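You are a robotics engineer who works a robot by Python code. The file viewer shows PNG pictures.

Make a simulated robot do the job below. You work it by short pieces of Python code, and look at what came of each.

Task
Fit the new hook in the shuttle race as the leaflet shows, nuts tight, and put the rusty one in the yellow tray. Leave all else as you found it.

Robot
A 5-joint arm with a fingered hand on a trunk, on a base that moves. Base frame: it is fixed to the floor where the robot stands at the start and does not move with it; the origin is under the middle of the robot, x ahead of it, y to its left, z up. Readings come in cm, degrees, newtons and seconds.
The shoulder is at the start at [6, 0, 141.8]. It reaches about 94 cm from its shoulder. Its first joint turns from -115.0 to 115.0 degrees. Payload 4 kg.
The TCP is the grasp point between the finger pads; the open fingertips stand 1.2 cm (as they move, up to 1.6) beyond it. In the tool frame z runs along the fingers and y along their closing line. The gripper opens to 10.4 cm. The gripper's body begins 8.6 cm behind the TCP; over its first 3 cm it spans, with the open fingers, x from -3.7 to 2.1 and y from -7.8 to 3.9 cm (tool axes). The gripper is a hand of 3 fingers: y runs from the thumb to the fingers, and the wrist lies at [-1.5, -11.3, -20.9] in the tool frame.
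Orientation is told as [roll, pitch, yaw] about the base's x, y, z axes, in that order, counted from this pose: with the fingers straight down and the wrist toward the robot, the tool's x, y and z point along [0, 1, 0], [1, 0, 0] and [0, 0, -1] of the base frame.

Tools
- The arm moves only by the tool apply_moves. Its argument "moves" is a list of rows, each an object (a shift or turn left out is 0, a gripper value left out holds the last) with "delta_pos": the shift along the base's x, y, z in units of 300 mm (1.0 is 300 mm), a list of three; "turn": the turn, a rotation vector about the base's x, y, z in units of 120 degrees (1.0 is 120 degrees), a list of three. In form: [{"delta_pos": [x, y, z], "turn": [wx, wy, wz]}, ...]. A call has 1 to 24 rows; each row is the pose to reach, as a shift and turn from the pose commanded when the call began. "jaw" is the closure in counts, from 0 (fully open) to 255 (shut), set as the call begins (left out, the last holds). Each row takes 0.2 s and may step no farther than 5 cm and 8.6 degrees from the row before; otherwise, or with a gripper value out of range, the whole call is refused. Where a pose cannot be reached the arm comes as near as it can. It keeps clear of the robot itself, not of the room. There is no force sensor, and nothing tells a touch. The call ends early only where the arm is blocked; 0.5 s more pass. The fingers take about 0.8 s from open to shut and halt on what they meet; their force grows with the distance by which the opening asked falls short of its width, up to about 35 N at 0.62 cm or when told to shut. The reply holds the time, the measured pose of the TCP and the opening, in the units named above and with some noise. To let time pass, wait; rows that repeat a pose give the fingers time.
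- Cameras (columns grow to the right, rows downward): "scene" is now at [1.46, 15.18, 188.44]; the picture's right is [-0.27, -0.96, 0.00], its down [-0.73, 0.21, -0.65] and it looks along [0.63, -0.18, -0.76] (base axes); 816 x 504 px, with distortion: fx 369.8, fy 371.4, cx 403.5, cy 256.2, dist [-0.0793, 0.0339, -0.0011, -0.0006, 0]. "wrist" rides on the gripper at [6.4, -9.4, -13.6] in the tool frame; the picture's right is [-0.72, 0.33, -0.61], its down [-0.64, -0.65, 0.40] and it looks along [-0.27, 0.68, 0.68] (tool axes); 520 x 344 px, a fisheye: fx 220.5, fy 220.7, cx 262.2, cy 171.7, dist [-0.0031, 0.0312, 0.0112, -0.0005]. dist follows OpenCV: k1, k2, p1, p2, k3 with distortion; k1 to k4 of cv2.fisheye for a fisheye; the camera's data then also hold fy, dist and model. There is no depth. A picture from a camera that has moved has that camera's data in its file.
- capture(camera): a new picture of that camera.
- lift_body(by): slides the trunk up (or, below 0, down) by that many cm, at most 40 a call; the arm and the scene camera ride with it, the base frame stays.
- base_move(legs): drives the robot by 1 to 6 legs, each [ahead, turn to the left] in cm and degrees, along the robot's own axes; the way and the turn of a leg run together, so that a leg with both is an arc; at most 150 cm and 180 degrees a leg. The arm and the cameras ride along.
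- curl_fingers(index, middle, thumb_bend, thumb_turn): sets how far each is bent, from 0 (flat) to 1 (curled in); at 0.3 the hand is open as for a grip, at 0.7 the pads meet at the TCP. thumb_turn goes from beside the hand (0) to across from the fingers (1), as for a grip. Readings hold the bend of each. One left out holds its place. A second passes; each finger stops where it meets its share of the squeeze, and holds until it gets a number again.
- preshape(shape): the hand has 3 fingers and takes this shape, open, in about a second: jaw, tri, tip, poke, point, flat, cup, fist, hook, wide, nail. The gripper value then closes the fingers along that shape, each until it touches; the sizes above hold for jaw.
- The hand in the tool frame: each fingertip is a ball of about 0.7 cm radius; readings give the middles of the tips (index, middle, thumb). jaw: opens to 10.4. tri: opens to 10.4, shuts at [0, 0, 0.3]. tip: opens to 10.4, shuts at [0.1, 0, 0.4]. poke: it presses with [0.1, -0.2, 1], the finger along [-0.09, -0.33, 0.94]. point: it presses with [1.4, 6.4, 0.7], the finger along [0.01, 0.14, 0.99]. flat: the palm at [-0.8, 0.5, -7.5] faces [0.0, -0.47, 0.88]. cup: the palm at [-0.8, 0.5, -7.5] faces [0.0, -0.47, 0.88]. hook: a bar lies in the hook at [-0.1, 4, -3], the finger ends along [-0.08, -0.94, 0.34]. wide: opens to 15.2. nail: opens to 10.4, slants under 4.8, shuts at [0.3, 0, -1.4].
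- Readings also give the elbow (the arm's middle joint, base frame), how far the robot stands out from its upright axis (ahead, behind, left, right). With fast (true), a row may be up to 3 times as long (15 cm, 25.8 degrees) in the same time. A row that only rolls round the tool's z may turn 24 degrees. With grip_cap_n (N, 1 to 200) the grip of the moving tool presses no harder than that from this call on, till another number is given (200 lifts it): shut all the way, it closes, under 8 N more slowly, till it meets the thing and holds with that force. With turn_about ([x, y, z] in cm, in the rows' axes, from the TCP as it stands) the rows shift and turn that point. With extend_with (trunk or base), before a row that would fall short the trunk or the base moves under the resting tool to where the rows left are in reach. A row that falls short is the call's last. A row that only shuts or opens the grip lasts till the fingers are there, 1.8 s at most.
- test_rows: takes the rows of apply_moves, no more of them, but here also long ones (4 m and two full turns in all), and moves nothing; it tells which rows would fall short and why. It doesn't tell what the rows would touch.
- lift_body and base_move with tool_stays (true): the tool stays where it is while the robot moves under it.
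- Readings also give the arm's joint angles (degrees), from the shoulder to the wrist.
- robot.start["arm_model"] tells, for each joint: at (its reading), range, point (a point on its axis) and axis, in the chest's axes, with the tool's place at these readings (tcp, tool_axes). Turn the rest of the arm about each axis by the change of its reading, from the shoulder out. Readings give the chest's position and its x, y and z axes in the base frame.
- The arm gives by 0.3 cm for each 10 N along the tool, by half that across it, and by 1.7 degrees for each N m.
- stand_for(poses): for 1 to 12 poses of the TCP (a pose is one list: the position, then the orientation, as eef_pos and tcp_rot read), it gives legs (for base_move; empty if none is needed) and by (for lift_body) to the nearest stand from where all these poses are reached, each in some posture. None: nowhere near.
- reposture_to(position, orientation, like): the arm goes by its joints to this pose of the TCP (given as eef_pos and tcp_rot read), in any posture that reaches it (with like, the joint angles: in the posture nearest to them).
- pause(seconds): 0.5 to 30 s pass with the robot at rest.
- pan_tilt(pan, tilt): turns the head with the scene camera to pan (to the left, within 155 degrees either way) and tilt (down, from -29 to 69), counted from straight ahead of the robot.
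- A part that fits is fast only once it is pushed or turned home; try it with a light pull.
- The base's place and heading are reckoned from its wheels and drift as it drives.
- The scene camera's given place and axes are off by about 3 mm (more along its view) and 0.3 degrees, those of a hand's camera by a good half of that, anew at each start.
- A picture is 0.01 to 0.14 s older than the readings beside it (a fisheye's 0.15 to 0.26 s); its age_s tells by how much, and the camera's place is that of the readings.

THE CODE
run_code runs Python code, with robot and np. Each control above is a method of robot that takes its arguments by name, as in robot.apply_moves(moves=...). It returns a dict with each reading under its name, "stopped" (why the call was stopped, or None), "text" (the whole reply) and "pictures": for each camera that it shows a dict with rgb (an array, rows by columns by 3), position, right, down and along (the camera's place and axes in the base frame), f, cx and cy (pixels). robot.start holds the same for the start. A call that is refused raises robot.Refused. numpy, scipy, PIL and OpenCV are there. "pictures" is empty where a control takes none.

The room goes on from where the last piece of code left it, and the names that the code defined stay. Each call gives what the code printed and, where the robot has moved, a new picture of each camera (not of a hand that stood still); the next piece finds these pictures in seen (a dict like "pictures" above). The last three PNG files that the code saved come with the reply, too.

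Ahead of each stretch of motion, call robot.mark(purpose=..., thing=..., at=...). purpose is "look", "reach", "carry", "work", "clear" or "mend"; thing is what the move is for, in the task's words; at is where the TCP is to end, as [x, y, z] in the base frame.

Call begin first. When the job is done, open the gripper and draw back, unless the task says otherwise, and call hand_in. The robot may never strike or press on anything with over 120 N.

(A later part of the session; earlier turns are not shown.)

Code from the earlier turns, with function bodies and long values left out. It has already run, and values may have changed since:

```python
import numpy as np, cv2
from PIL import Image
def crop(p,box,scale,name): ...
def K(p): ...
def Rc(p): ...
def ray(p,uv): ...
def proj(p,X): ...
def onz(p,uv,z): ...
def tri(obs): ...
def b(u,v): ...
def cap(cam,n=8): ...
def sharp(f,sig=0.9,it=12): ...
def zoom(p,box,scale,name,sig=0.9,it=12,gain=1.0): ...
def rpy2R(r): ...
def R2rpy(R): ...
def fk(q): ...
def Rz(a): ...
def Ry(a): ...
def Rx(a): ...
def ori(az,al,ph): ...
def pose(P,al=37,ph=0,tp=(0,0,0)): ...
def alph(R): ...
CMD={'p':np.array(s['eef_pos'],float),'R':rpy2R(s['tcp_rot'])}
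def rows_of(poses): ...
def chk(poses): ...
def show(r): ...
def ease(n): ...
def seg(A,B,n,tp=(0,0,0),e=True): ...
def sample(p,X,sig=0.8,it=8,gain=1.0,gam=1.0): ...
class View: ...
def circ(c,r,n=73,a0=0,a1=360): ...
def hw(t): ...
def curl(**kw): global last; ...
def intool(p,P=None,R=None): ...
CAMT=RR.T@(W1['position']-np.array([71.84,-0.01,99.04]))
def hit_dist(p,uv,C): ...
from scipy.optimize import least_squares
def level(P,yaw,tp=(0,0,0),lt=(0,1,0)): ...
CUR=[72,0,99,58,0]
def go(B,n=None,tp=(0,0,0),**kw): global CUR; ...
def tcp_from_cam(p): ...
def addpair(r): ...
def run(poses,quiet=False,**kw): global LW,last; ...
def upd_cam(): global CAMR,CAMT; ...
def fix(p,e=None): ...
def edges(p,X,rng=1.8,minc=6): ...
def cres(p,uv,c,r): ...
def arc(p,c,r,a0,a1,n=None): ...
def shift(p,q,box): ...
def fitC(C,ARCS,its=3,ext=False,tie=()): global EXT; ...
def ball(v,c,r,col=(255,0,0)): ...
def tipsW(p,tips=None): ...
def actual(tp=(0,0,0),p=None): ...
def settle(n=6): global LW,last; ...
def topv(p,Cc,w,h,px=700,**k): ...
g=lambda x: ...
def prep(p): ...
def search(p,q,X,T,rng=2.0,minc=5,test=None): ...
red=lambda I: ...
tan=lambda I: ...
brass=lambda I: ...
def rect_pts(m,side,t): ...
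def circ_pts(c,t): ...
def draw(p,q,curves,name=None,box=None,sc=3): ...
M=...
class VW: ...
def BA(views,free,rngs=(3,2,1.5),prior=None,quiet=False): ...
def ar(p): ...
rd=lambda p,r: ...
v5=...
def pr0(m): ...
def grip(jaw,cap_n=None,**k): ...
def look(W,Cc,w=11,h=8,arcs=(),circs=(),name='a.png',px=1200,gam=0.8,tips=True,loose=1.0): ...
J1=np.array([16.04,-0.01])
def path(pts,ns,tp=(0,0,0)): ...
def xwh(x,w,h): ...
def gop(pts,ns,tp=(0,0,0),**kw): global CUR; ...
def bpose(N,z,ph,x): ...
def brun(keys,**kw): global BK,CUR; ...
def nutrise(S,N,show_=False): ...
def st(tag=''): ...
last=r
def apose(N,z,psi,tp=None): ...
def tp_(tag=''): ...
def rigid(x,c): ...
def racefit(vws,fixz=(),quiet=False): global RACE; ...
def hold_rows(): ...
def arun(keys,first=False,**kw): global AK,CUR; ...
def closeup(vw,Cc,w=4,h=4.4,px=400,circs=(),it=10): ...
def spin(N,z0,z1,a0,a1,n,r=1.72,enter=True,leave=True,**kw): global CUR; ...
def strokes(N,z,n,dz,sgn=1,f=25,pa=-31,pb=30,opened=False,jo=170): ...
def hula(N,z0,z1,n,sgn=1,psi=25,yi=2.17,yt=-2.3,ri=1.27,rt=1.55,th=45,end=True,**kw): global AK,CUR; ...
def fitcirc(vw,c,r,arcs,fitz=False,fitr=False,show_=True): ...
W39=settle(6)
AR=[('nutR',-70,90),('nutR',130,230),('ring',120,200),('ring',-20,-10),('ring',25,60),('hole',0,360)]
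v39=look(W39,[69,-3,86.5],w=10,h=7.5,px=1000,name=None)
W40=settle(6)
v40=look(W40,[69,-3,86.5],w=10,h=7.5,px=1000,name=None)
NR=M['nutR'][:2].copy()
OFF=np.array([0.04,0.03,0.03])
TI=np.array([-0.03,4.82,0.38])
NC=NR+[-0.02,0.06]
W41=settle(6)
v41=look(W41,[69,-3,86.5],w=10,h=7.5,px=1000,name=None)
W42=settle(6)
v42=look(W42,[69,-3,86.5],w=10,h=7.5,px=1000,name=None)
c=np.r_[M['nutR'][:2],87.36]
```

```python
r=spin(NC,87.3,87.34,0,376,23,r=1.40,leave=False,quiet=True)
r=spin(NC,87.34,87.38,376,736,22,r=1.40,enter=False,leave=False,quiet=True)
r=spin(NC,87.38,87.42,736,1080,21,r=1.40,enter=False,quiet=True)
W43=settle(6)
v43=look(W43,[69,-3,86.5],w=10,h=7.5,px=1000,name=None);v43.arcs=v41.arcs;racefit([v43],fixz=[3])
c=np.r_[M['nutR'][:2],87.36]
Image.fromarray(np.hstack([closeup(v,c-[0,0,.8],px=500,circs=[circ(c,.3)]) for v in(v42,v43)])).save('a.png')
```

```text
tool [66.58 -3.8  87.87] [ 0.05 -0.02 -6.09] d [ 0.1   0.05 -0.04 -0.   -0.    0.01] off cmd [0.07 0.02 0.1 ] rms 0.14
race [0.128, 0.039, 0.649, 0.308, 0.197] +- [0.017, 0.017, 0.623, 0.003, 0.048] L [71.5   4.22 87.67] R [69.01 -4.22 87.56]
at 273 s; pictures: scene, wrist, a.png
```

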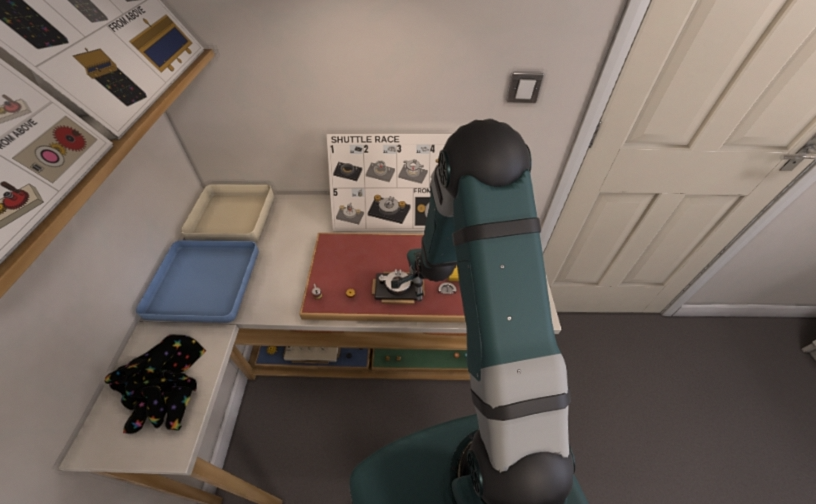

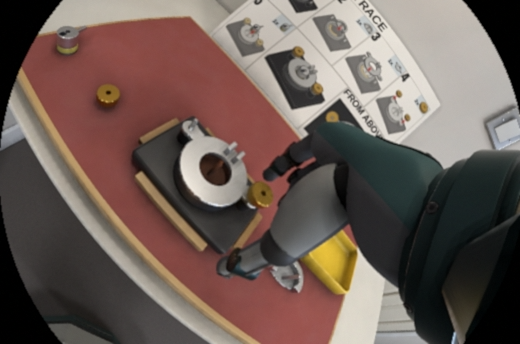

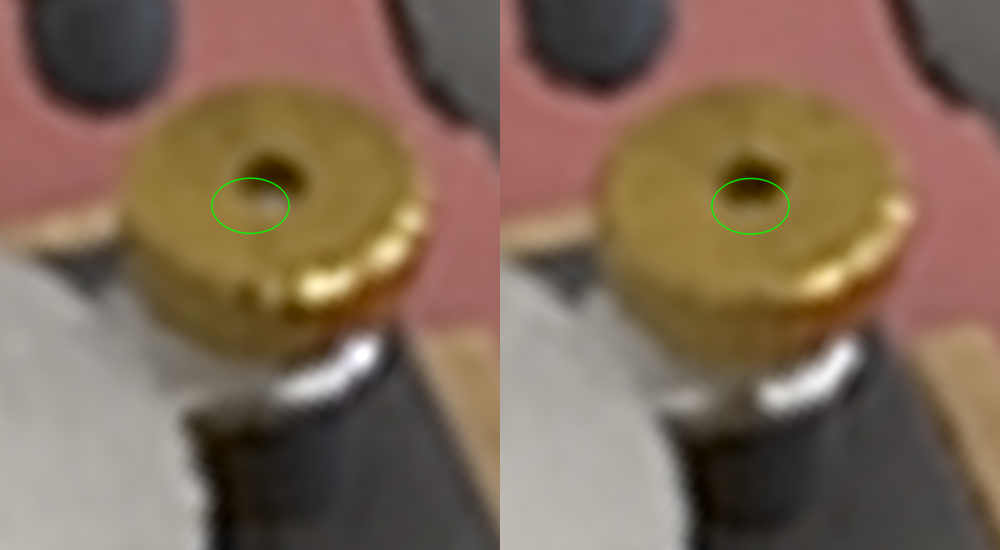

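```python
NR=M['nutR'][:2].copy();OFF=np.array([0.03,0.04,0.0]);TP=np.array([0,0.03,0.33])
P,o=apose(NR,87.35,22)
r=gop([[*P,*o]],[6],tp=TP,jaw=150,quiet=True);AK=np.r_[NR,87.35,22]
W44=settle(6);tp_()
v44=look(W44,[69,-3,86.5],w=10,h=7.5,px=1000,name=None);v44.arcs=[('nutR',-70,90),('nutR',130,230),('ring',120,230),('ring',25,60),('hole',0,360)];racefit([v44],fixz=[3])
P_,R_=v44.tool();print('TP',P_+R_@TP)
v44.v.line(circ(M['nutR'][:3],1.17)).line(circ(M['ring'][:3],3.41)).save('a.png')
```

```text
open 4.14 [[-0.02, 2.75, 0.36], [-0.04, -2.86, 0.28]] pos err [ 0.02  0.   -0.03] rot err [-0.03 -0.01 -0.01]
tool [68.99 -4.21 87.68] [-17.46  -0.06  17.46] d [ 0.09  0.    0.01 -0.02 -0.02  0.02] off cmd [ 0.07 -0.03  0.01] rms 0.18
race [0.135, 0.043, 1.37, 0.308, 0.196] +- [0.017, 0.017, 0.713, 0.003, 0.046] L [71.45  4.25 87.67] R [69.07 -4.22 87.55]
TP [69.05 -4.29 87.35]
at 275 s; pictures: scene, wrist, a.png
```

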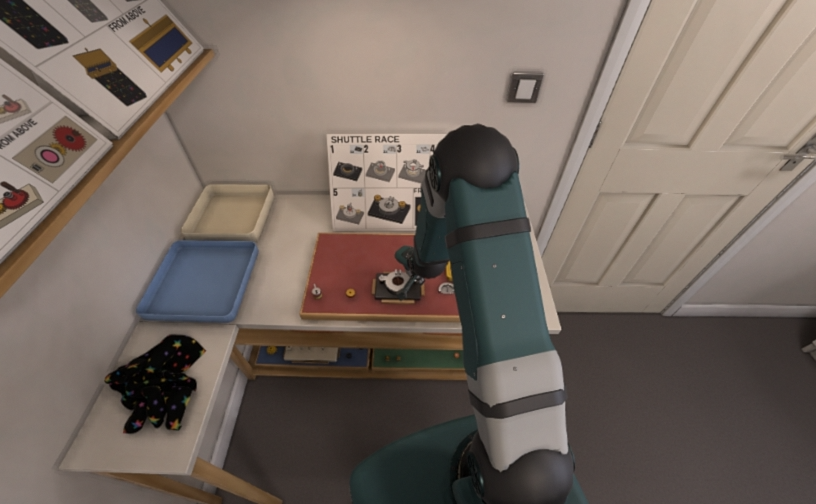

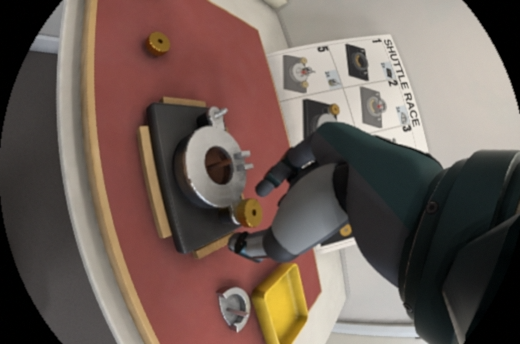

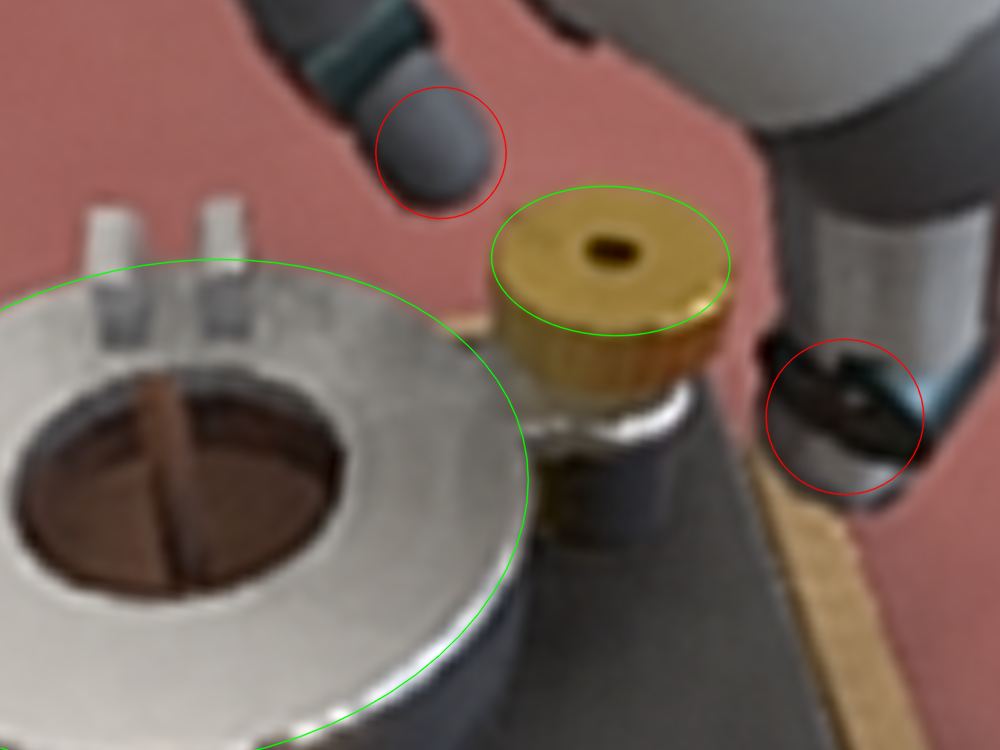

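```python
NR=np.array([69.02,-4.19]);OFF=np.array([0.05,-0.01,0.0])
arun([(NR,87.35,22,1)],quiet=True)
arun([(NR,87.8,22,3)],first=True,jaw=255,grip_cap_n=9,quiet=True);tp_()
W45=settle(6);tp_()
v45=look(W45,[69,-3.5,87],w=8,h=6,px=1000,circs=['nutR','ring'])
```

```text
open 1.61 [[0.05, 1.39, 0.38], [-0.02, -1.88, 0.31]] pos err [ 0.06 -0.02  0.03] rot err [0.06 0.02 0.1 ]
 open 1.61 [[0.05, 1.39, 0.38], [-0.02, -1.88, 0.31]] pos err [ 0.06 -0.03  0.03] rot err [-0.03 -0.01  0.1 ]
tool [68.95 -4.05 88.13] [-17.37  -0.04  17.54] d [-0.04  0.02  0.01  0.02 -0.01 -0.06] off cmd [0.04 0.05 0.01] rms 0.16
at 278 s; pictures: scene, wrist, a.png
```

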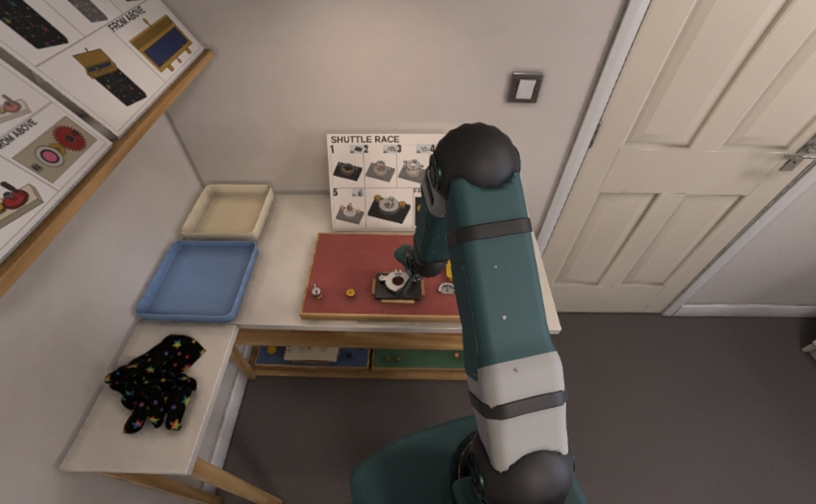

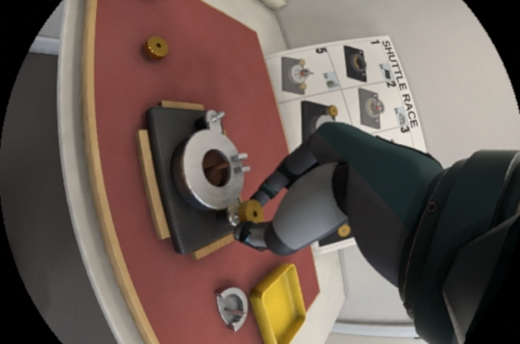

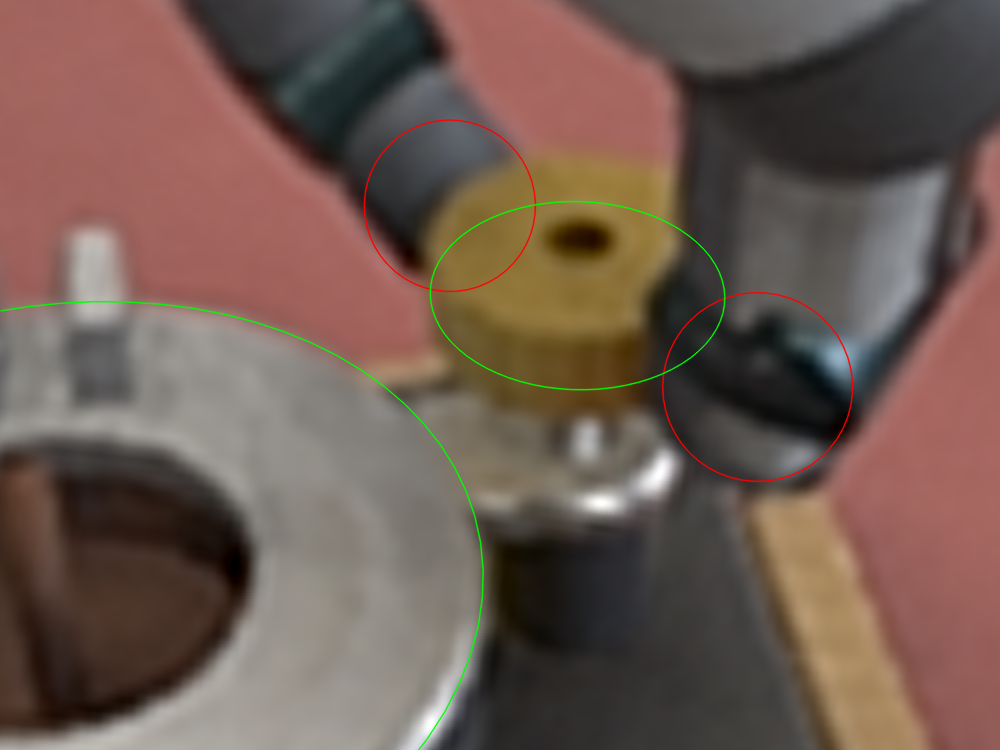

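```python
PR=np.array([77.5,-7.5]);robot.mark(purpose='carry',thing='right nut',at=[*PR,83.7])
P,o=apose(PR,83.70,22);P1,o1=apose(NR,89.3,22)
r=gop([[*P1,*o1],[*(P+[-1.5,0.5,5.3]),*o],[*(P+[0,0,1.0]),*o],[*P,*o]],[3,4,4,3],tp=TP);AK=np.r_[PR,83.70,22]
W46=settle(4);tp_()
robot.mark(purpose='clear',thing='right nut',at=[*PR,90])
r=grip(165,quiet=True)
W47=settle(6);tp_()
v47=look(W47,[*PR,83.5],w=6,h=5,px=900,name=None)
c=fitcirc(v47,[*PR,83.99],1.17,[(-80,90),(130,230)]);fitcirc(v47,c,1.17,[(-80,90),(130,230)],fitz=True);NUTR_PARK=c
v47.v.line(circ(c,1.17)).save('a.png')
```

```text
t 280.8 stopped None pos [77.4, -7.52, 84.19] rot [-17.6, -0.3, 15.1] open 1.61 tips [[0.05, 1.39, 0.38], [-0.75, -0.24, -5.9], [-0.02, -1.88, 0.31]] bend [0.64, 1.0, 0.61, 1.0] q [6.7, 57.6, 0.0, 96.8, 0.0, -15.0, -27.7]
  cmd [77.4  -7.4  84.01] [-17.41   0.    15.06] err [ 0.   -0.12  0.18] [-0.1  -0.34  0.04]
  by camera [77.28 -7.56 84.  ] err [-0.12 -0.16 -0.01] [-0.13 -0.2   0.05]
 open 1.61 [[0.05, 1.39, 0.38], [-0.02, -1.88, 0.31]] pos err [-0.02 -0.11  0.18] rot err [-0.1  -0.34  0.04]
 open 3.71 [[0.0, 2.6, 0.41], [0.03, -2.71, 0.36]] pos err [-0.02 -0.11  0.18] rot err [-0.1  -0.34  0.04]
tool [77.4  -7.4  84.07] [-17.61  -0.22  15.1 ] d [ 0.07  0.13 -0.02 -0.02  0.02 -0.  ] off cmd [ 0.   -0.    0.06] rms 0.2
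circle [77.27 -7.62 83.99] 1.17 n 29 med res 0.2
circle [77.24 -7.6  84.02] 1.17 n 29 med res 0.26
at 283 s; pictures: scene, wrist, a.png
```

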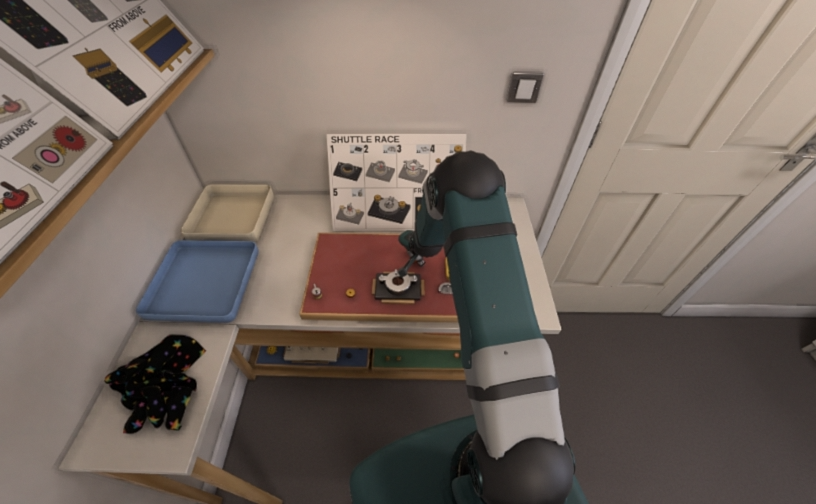

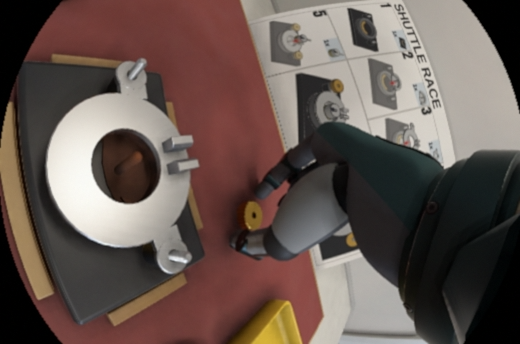

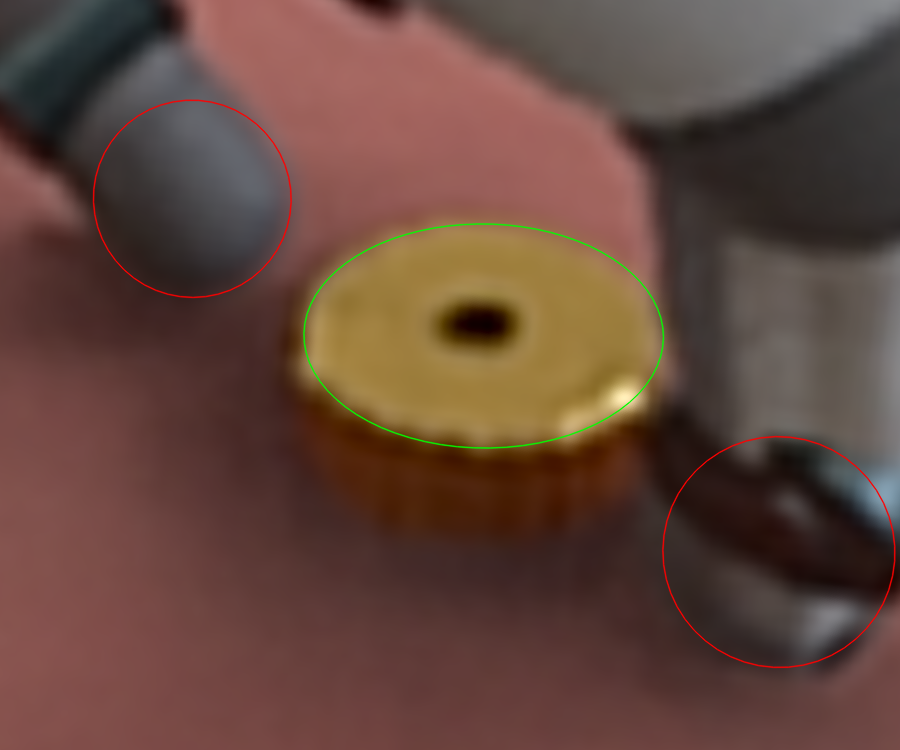

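```python
v47.arcs=[('ring',-60,60),('ring',120,250),('hole',0,360)]
View(v47.pic(),[69.5,0,86.05],14,h=11,px=1400,mode='top',gam=0.85,it=6).save('a.png')
ims=[View(vv.pic(),[69.3,0,85.5],12,h=6,px=1400,gam=0.55,it=10).im for vv in (v5,v45)]
Image.fromarray(np.vstack(ims)).save('b.png')
```

```text
at 283 s; pictures: a.png, b.png
```

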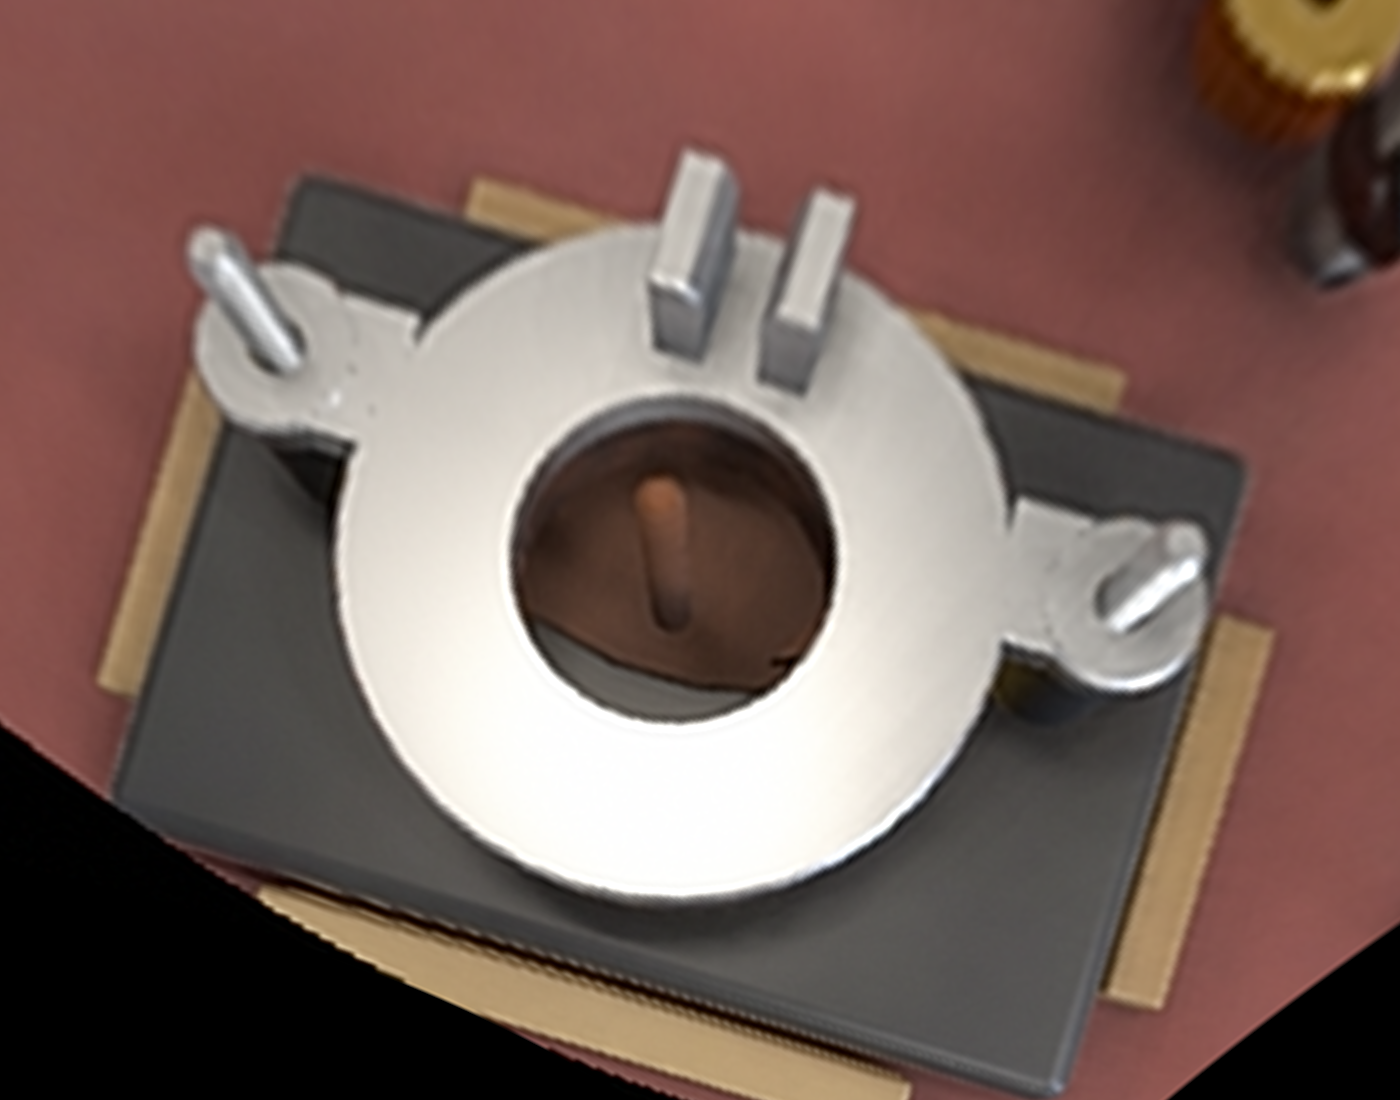

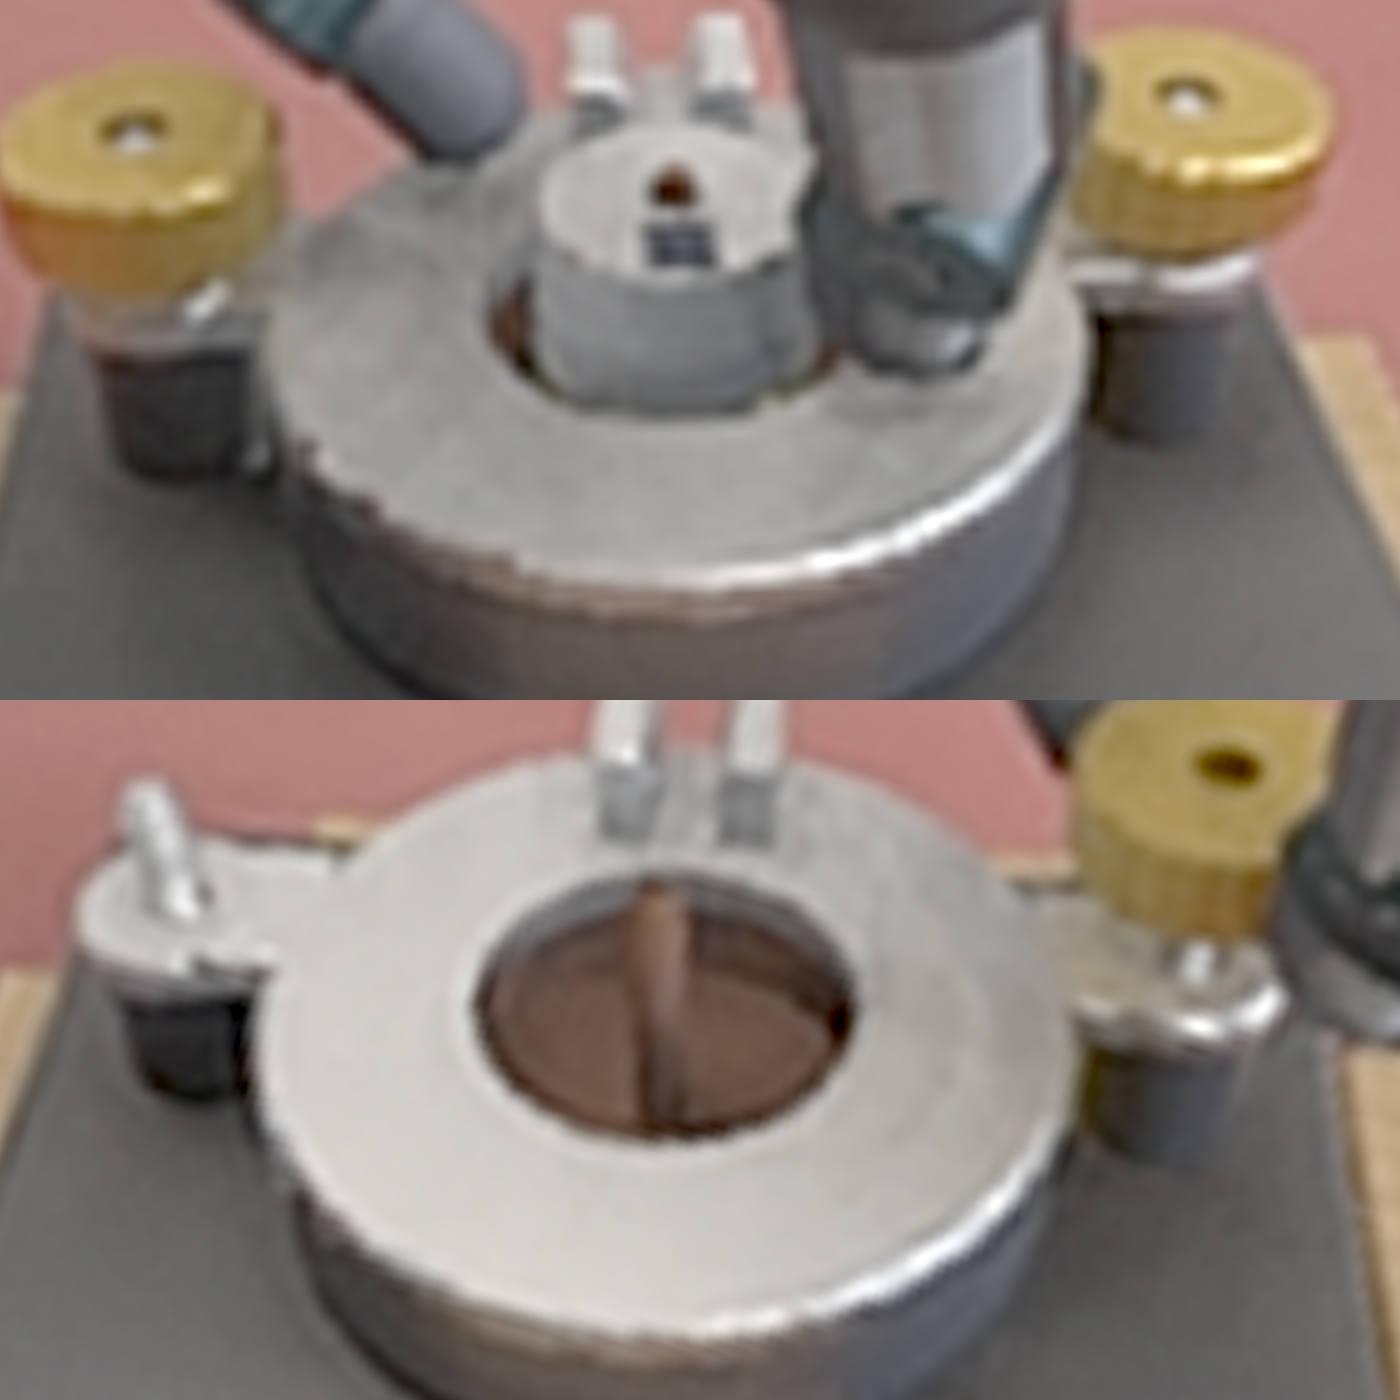

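```python
vt=View(v47.pic(),[69.5,0,86.05],14,h=11,px=1400,mode='top',gam=0.85,it=6)
for z in (86.7,86.8,86.9):
    print(z,[vt.onz(*q,z)[:2].round(2).tolist() for q in [(675,284),(802,322),(705,153),(836,193)]])
print('rib feet',[vt.onz(*q,86.05)[:2].round(2).tolist() for q in [(678,355),(783,389)]])
for z in (87.1,87.2,87.3): print('stud tops',z,[vt.onz(*q,z)[:2].round(2).tolist() for q in [(208,248),(1185,541)]],'pin',vt.onz(660,497,z-.2)[:2].round(2))
print('holes',[vt.onz(*q,86.05)[:2].round(2).tolist() for q in [(277,345),(1127,606)]])
c=fitcirc(v47,[69.4,0.28,86.03],3.4,[(-120,250)],fitz=True);print(fitcirc(v47,c,1.6,[(100,260)],fitr=True))
def levelE(P,yaw,el,tp):
    def f(x):
        l=pose(P,x[0],x[1],tp)[1][:,1]
        return [np.degrees(np.arcsin(l[2]))-el,np.degrees(np.arctan2(l[1],l[0]))-yaw]
    a=np.degrees(np.arctan2(P[1]-J1[1],P[0]-J1[0]))
    o=least_squares(f,[40,a-yaw]);assert o.cost<1e-6;return o.x
o=levelE([69.4,0.28,86.35],-17.05,5.3,[0,0,.35]);p,R=pose([69.4,0.28,86.35],*o,[0,0,.35]);print(o,R2rpy(R),p+R@CAMT)
def matp(x,y): return M['mat'][:2]+Rz(M['mat'][3])[:2,:2]@[x,y]
print(matp(-12.3,-19))
```

```text
86.7 [[71.68, 0.23], [71.32, -0.95], [72.89, -0.05], [72.52, -1.27]]
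86.8 [[71.6, 0.22], [71.25, -0.94], [72.81, -0.05], [72.44, -1.25]]
86.9 [[71.53, 0.22], [71.18, -0.93], [72.72, -0.05], [72.35, -1.24]]
rib feet [[71.45, 0.22], [71.11, -0.83]]
stud tops 87.1 [[71.7, 4.35], [69.11, -4.3]] pin [69.6   0.36]
stud tops 87.2 [[71.62, 4.29], [69.06, -4.25]] pin [69.55  0.35]
stud tops 87.3 [[71.54, 4.24], [69.01, -4.2]] pin [69.49  0.34]
holes [[71.55, 4.23], [68.94, -4.27]]
circle [69.43  0.26 85.99] 3.4 n 112 med res 0.31
circle [69.43  0.27 85.99] 1.652 n 26 med res 0.08
[69.43  0.27 85.99]
[43.91 18.26] [ 12.6   -5.3  -17.05] [ 60.02   6.44 100.46]
[ 57.69 -16.12]
at 283 s; pictures: none, as the robot has not moved
```

```python
RING0=np.array([69.43,0.26]);TPR=np.array([0,0.05,0.35]);OFF=np.array([0.04,0.03,0.02])
G=np.r_[RING0,86.42];OR_ring=levelE(G-OFF,-17.05,6,TPR);print(OR_ring)
robot.mark(purpose='reach',thing='ring',at=list(G))
P1=CMD['p']+CMD['R']@TPR+[0,0,5]
r=gop([[*P1,*CUR[3:]],[*(G-OFF+[0,0,3.5]),*OR_ring],[*(G-OFF+[0,0,1.6]),*OR_ring]],[3,8,2],tp=TPR,jaw=62)
W48=settle(6);tp_()
v48=look(W48,[69.4,0.3,86.5],w=13,h=10,px=1200,name=None)
c=fitcirc(v48,[69.43,0.26,85.99],3.41,[(25,55),(110,200)]);c=fitcirc(v48,c,1.61,[(20,200)])
P_,R_=v48.tool();print('TP',P_+R_@TPR,P_+np.array(last['fingertips'])@R_.T)
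v48.v.line(circ(c,3.41)).line(circ(c,1.61)).save('a.png')
```

```text
[44.62 18.19]
t 286.1 stopped None pos [69.16, 0.08, 88.24] rot [12.7, -6.0, -17.1] open 7.86 tips [[0.06, 4.61, 0.48], [-0.83, -0.44, -4.87], [0.05, -4.79, 0.29]] bend [0.4, 0.93, 0.4, 0.99] q [2.6, 45.7, 0.0, 121.0, 0.0, -31.4, 18.2]
  cmd [69.29  0.18 88.33] [ 12.74  -6.   -17.05] err [-0.13 -0.1  -0.09] [-0.03  0.01 -0.05]
  by camera [69.24  0.14 88.37] err [-0.04 -0.04  0.04] [-0.12  0.   -0.04]
 open 7.86 [[0.06, 4.61, 0.48], [0.05, -4.79, 0.29]] pos err [-0.16 -0.11 -0.08] rot err [-0.03  0.01 -0.05]
tool [69.34  0.13 88.38] [ 12.68  -6.04 -17.1 ] d [ 0.17  0.04  0.06  0.02 -0.03 -0.01] off cmd [ 0.05 -0.05  0.05] rms 0.12
circle [69.44  0.21 85.99] 3.41 n 38 med res 0.15
circle [69.44  0.25 85.99] 1.61 n 28 med res 0.09
TP [69.44  0.18 88.05] [[73.81 -1.07 88.41]
 [67.91 -1.39 92.88]
 [64.85  1.63 87.61]]
at 287 s; pictures: scene, wrist, a.png
```

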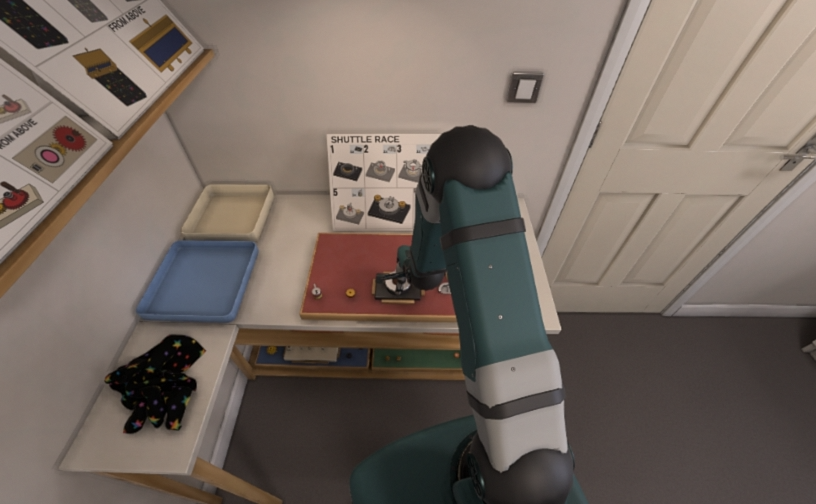

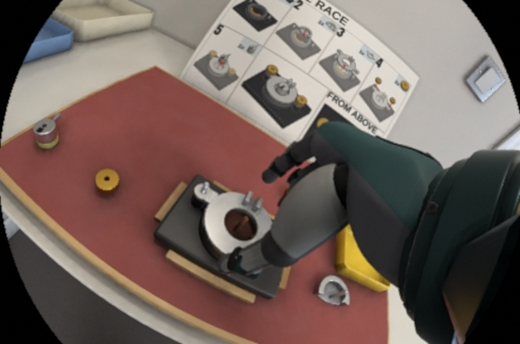

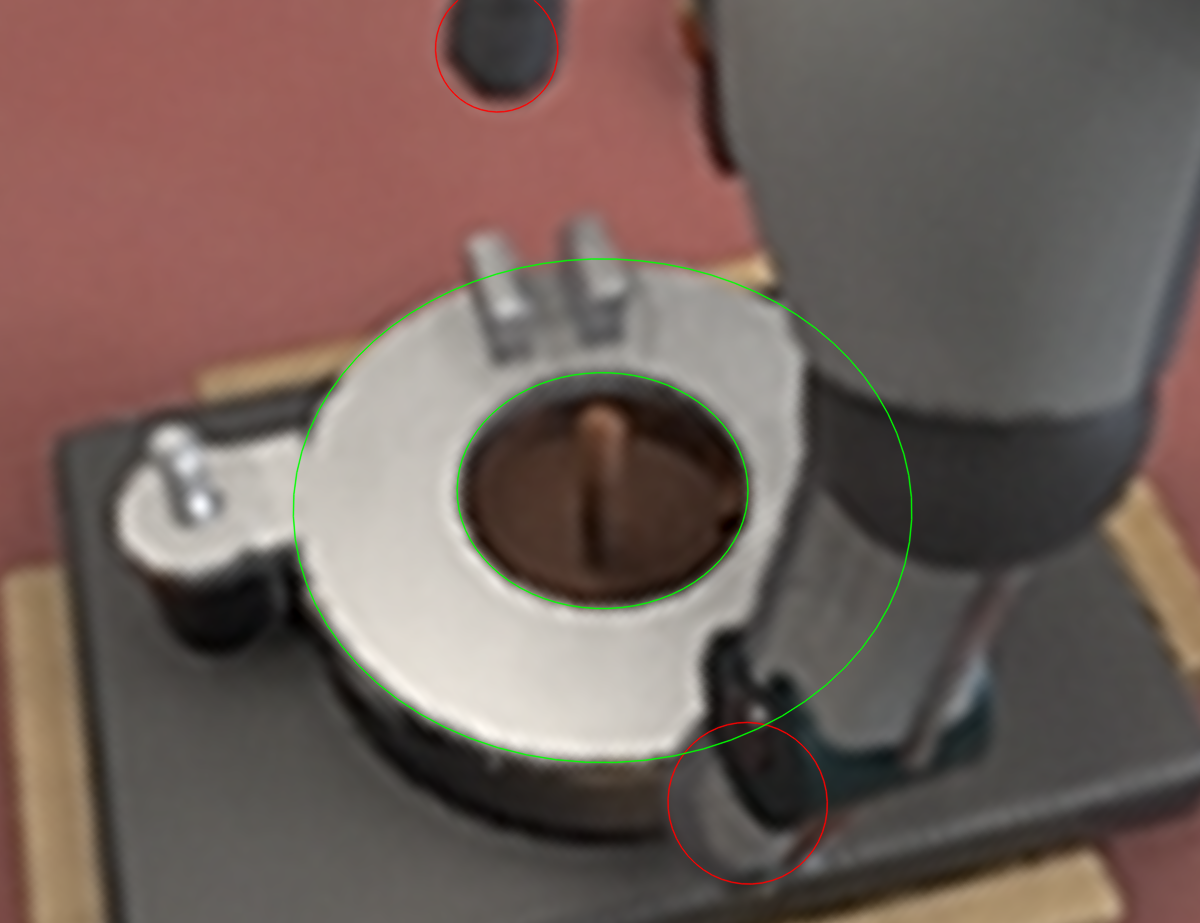

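```python
OFF=np.array([0.05,-0.03,0.04]);G=np.r_[69.44,0.25,86.40]
r=go([*(G-OFF),*OR_ring],n=3,tp=TPR,quiet=True)
W49a=settle(6);v49a=look(W49a,[69.4,0.3,86.5],name=None)
robot.mark(purpose='work',thing='ring',at=list(G))
r=grip(255,10,quiet=True)
W49=settle(6);tp_()
v49=look(W49,[69.4,0.3,86.5],w=13,h=10,px=1200,name=None)
c=fitcirc(v49,[69.43,0.26,85.99],3.41,[(25,55),(110,200)]);c=fitcirc(v49,c,1.61,[(20,200)])
P_,R_=v49.tool();print('TP',P_+R_@TPR,P_+np.array(last['fingertips'])@R_.T)
v49.v.line(circ(c,3.41)).line(circ(c,1.61)).save('a.png');RING_SEAT=list(CUR)
```

```text
tool [69.33  0.23 86.72] [ 12.69  -6.01 -17.07] d [ 0.01  0.06 -0.05 -0.01  0.02 -0.01] off cmd [0.04 0.   0.03] rms 0.13
 open 5.9 [[0.02, 3.48, 0.4], [-0.02, -3.98, 0.31]] pos err [-0.08 -0.04  0.02] rot err [-0.03  0.01 -0.01]
tool [69.28  0.25 86.76] [ 12.71  -6.02 -17.02] d [ 0.08  0.03  0.02 -0.01 -0.   -0.04] off cmd [-0.01  0.02  0.06] rms 0.1
circle [69.48  0.2  85.99] 3.41 n 36 med res 0.19
circle [69.49  0.24 85.99] 1.61 n 28 med res 0.19
TP [69.38  0.3  86.42] [[72.66 -0.67 86.74]
 [67.81 -1.48 92.04]
 [65.54  1.45 86.04]]
at 290 s; pictures: scene, wrist, a.png
```

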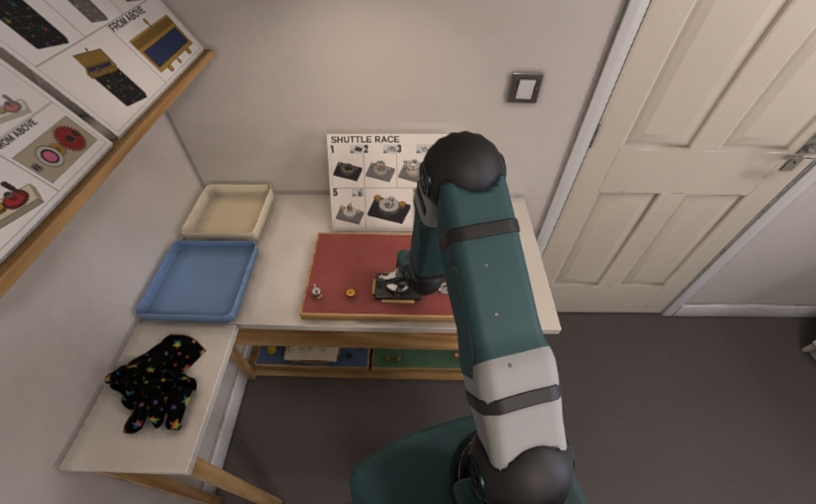

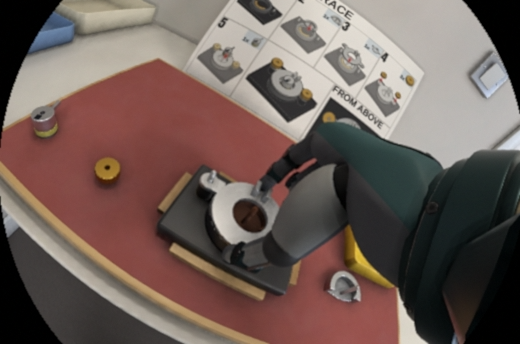

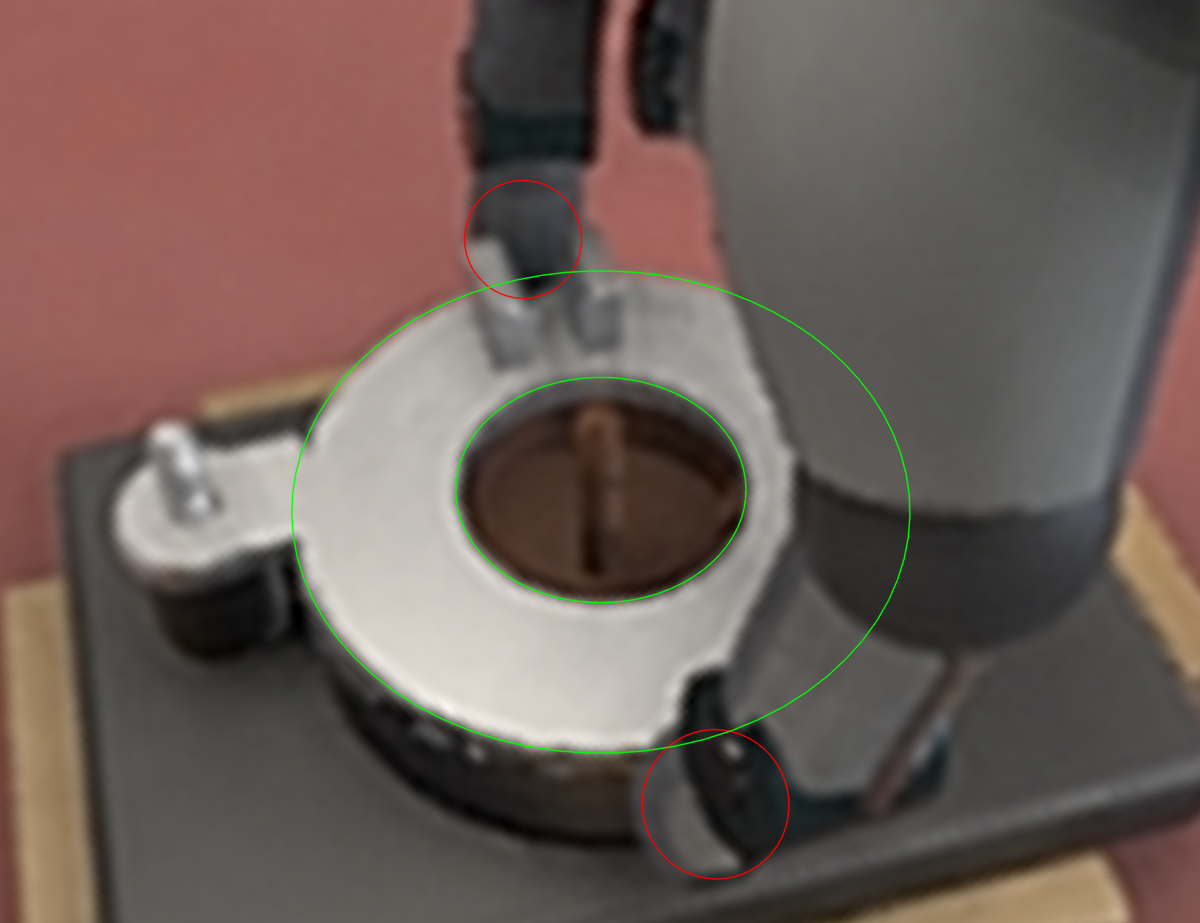

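```python
robot.mark(purpose='carry',thing='ring',at=list(G+[0,0,2.4]))
G2=G-OFF+[-0.07,0.02,0]
r=gop([[*(G2+[0,0,0.3]),*OR_ring],[*(G2+[0,0,2.4]),*OR_ring]],[2,6],tp=TPR,quiet=True)
W50=settle(8);tp_()
v50=look(W50,[69.4,0.3,87.5],w=13,h=10,px=1200,name=None)
P50,R50=v50.tool();P49,R49=v49.tool()
cp=P50+R50@R49.T@(np.array([69.48,0.23,85.99])-P49);print(cp)
v50.v.line(circ(cp,3.41)).line(circ(cp,1.61)).save('a.png')
```

```text
open 5.88 [[0.02, 3.48, 0.4], [0.0, -3.84, 0.31]] pos err [-0.04  0.02 -0.  ] rot err [ 0.03 -0.11 -0.02]
tool [69.29  0.3  89.1 ] [ 12.81  -6.04 -16.99] d [ 0.07  0.08 -0.02 -0.01  0.01 -0.04] off cmd [0.08 0.05 0.01] rms 0.16
[69.49  0.28 88.33]
at 293 s; pictures: scene, wrist, a.png
```

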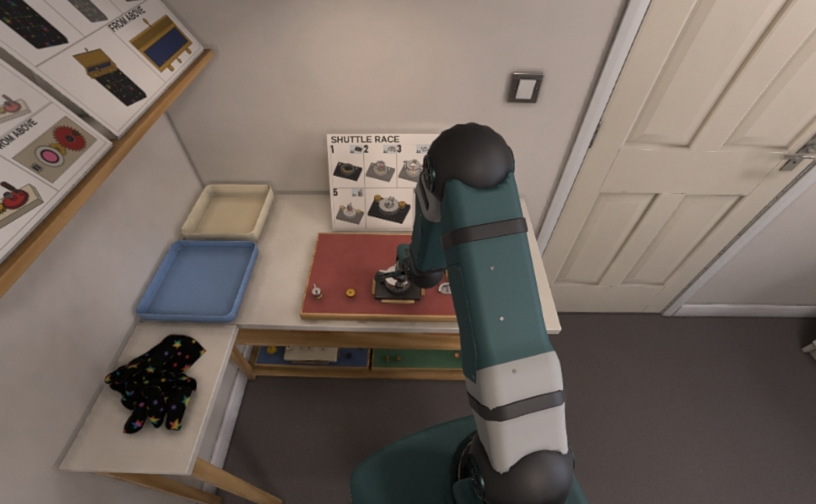

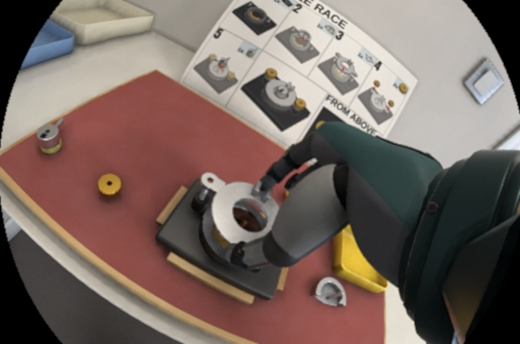

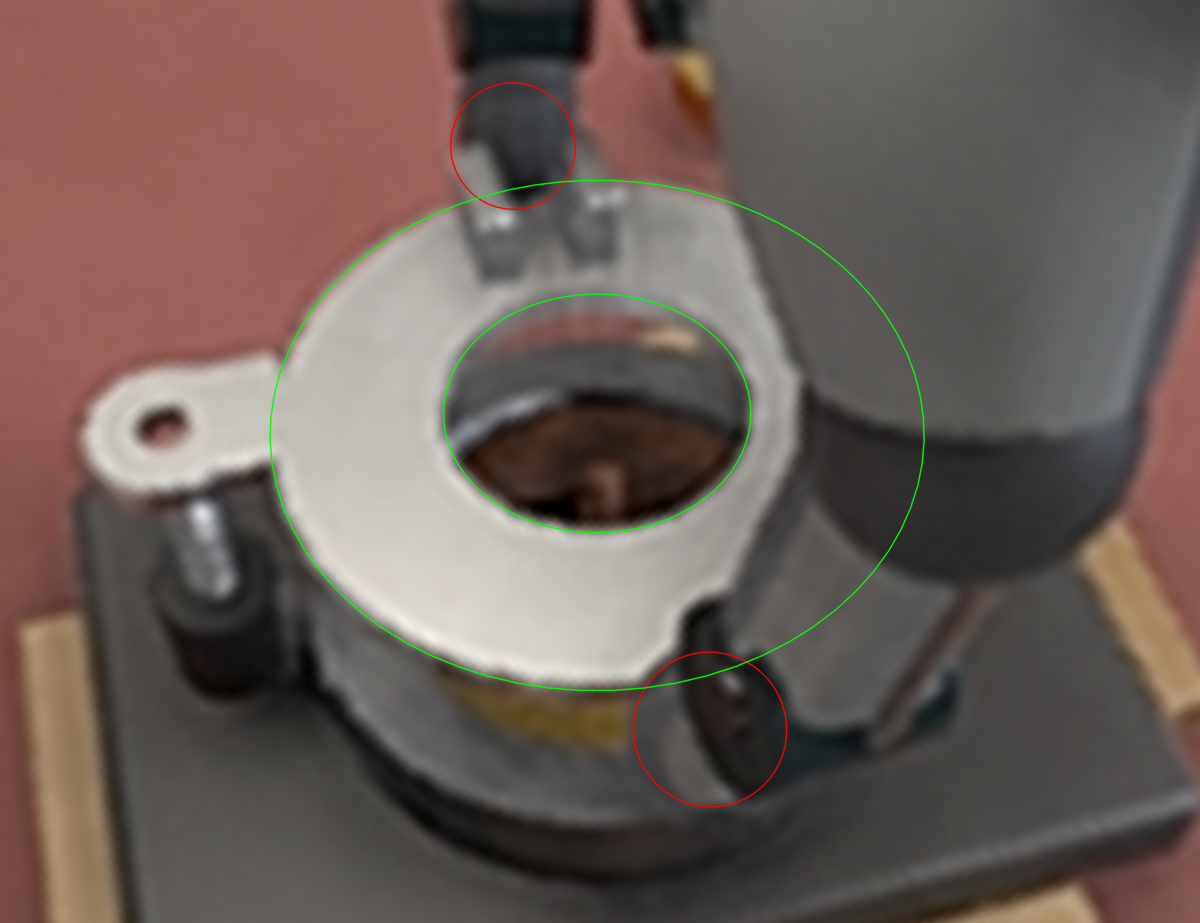

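```python
PG=np.array([57.7,-16.1,83.4]);robot.mark(purpose='carry',thing='ring',at=list(PG))
P0=np.array(CUR[:3])
r=gop([[*(P0+[-3,-4.5,0.8]),*OR_ring],[*(PG+[0.3,0.4,3.6]),*OR_ring],[*(PG+[0,0,0.5]),*OR_ring]],[3,5,4],tp=TPR)
W51=settle(8);tp_()
v51=look(W51,[58.5,-15.5,83.3],w=16,h=12,px=1200,name=None)
P51,R51=v51.tool();cp=P51+R51@R49.T@(np.array([69.48,0.23,85.99])-P49);print(cp,Rz(-M['mat'][3])[:2,:2]@(cp[:2]-M['mat'][:2]),[Rz(-M['mat'][3])[:2,:2]@(t[:2]-M['mat'][:2]) for t in P51+np.array(last['fingertips'])@R51.T])
v51.v.line(circ(cp,3.41)).line(circ(cp,1.61)).line(rect_pts(M['mat'],3,np.linspace(0,1,50))[0],(255,255,0)).save('a.png')
```

```text
t 295.6 stopped None pos [57.55, -16.09, 84.39] rot [12.8, -6.3, -38.8] open 5.86 tips [[0.02, 3.48, 0.4], [-0.82, -0.21, -5.82], [0.0, -3.84, 0.31]] bend [0.48, 1.0, 0.47, 1.0] q [24.5, 50.3, 0.0, 133.4, 0.0, -48.6, 18.0]
  cmd [ 57.59 -16.11  84.23] [ 12.74  -6.   -38.97] err [-0.04  0.02  0.16] [-0.14 -0.27  0.18]
  by camera [ 57.75 -16.07  84.31] err [0.16 0.03 0.07] [-0.22 -0.23  0.19]
 open 5.86 [[0.02, 3.48, 0.4], [0.0, -3.84, 0.31]] pos err [-0.08  0.02  0.19] rot err [-0.14 -0.27  0.18]
tool [ 57.65 -16.08  84.36] [ 12.74  -6.33 -38.77] d [ 0.04  0.01 -0.02 -0.02 -0.    0.02] off cmd [0.07 0.03 0.12] rms 0.34
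[ 57.83 -16.17  83.59] [-12.15 -19.01] [array([ -9.06, -20.18]), array([-13.88, -20.6 ]), array([-15.84, -17.5 ])]
at 296 s; pictures: scene, wrist, a.png
```

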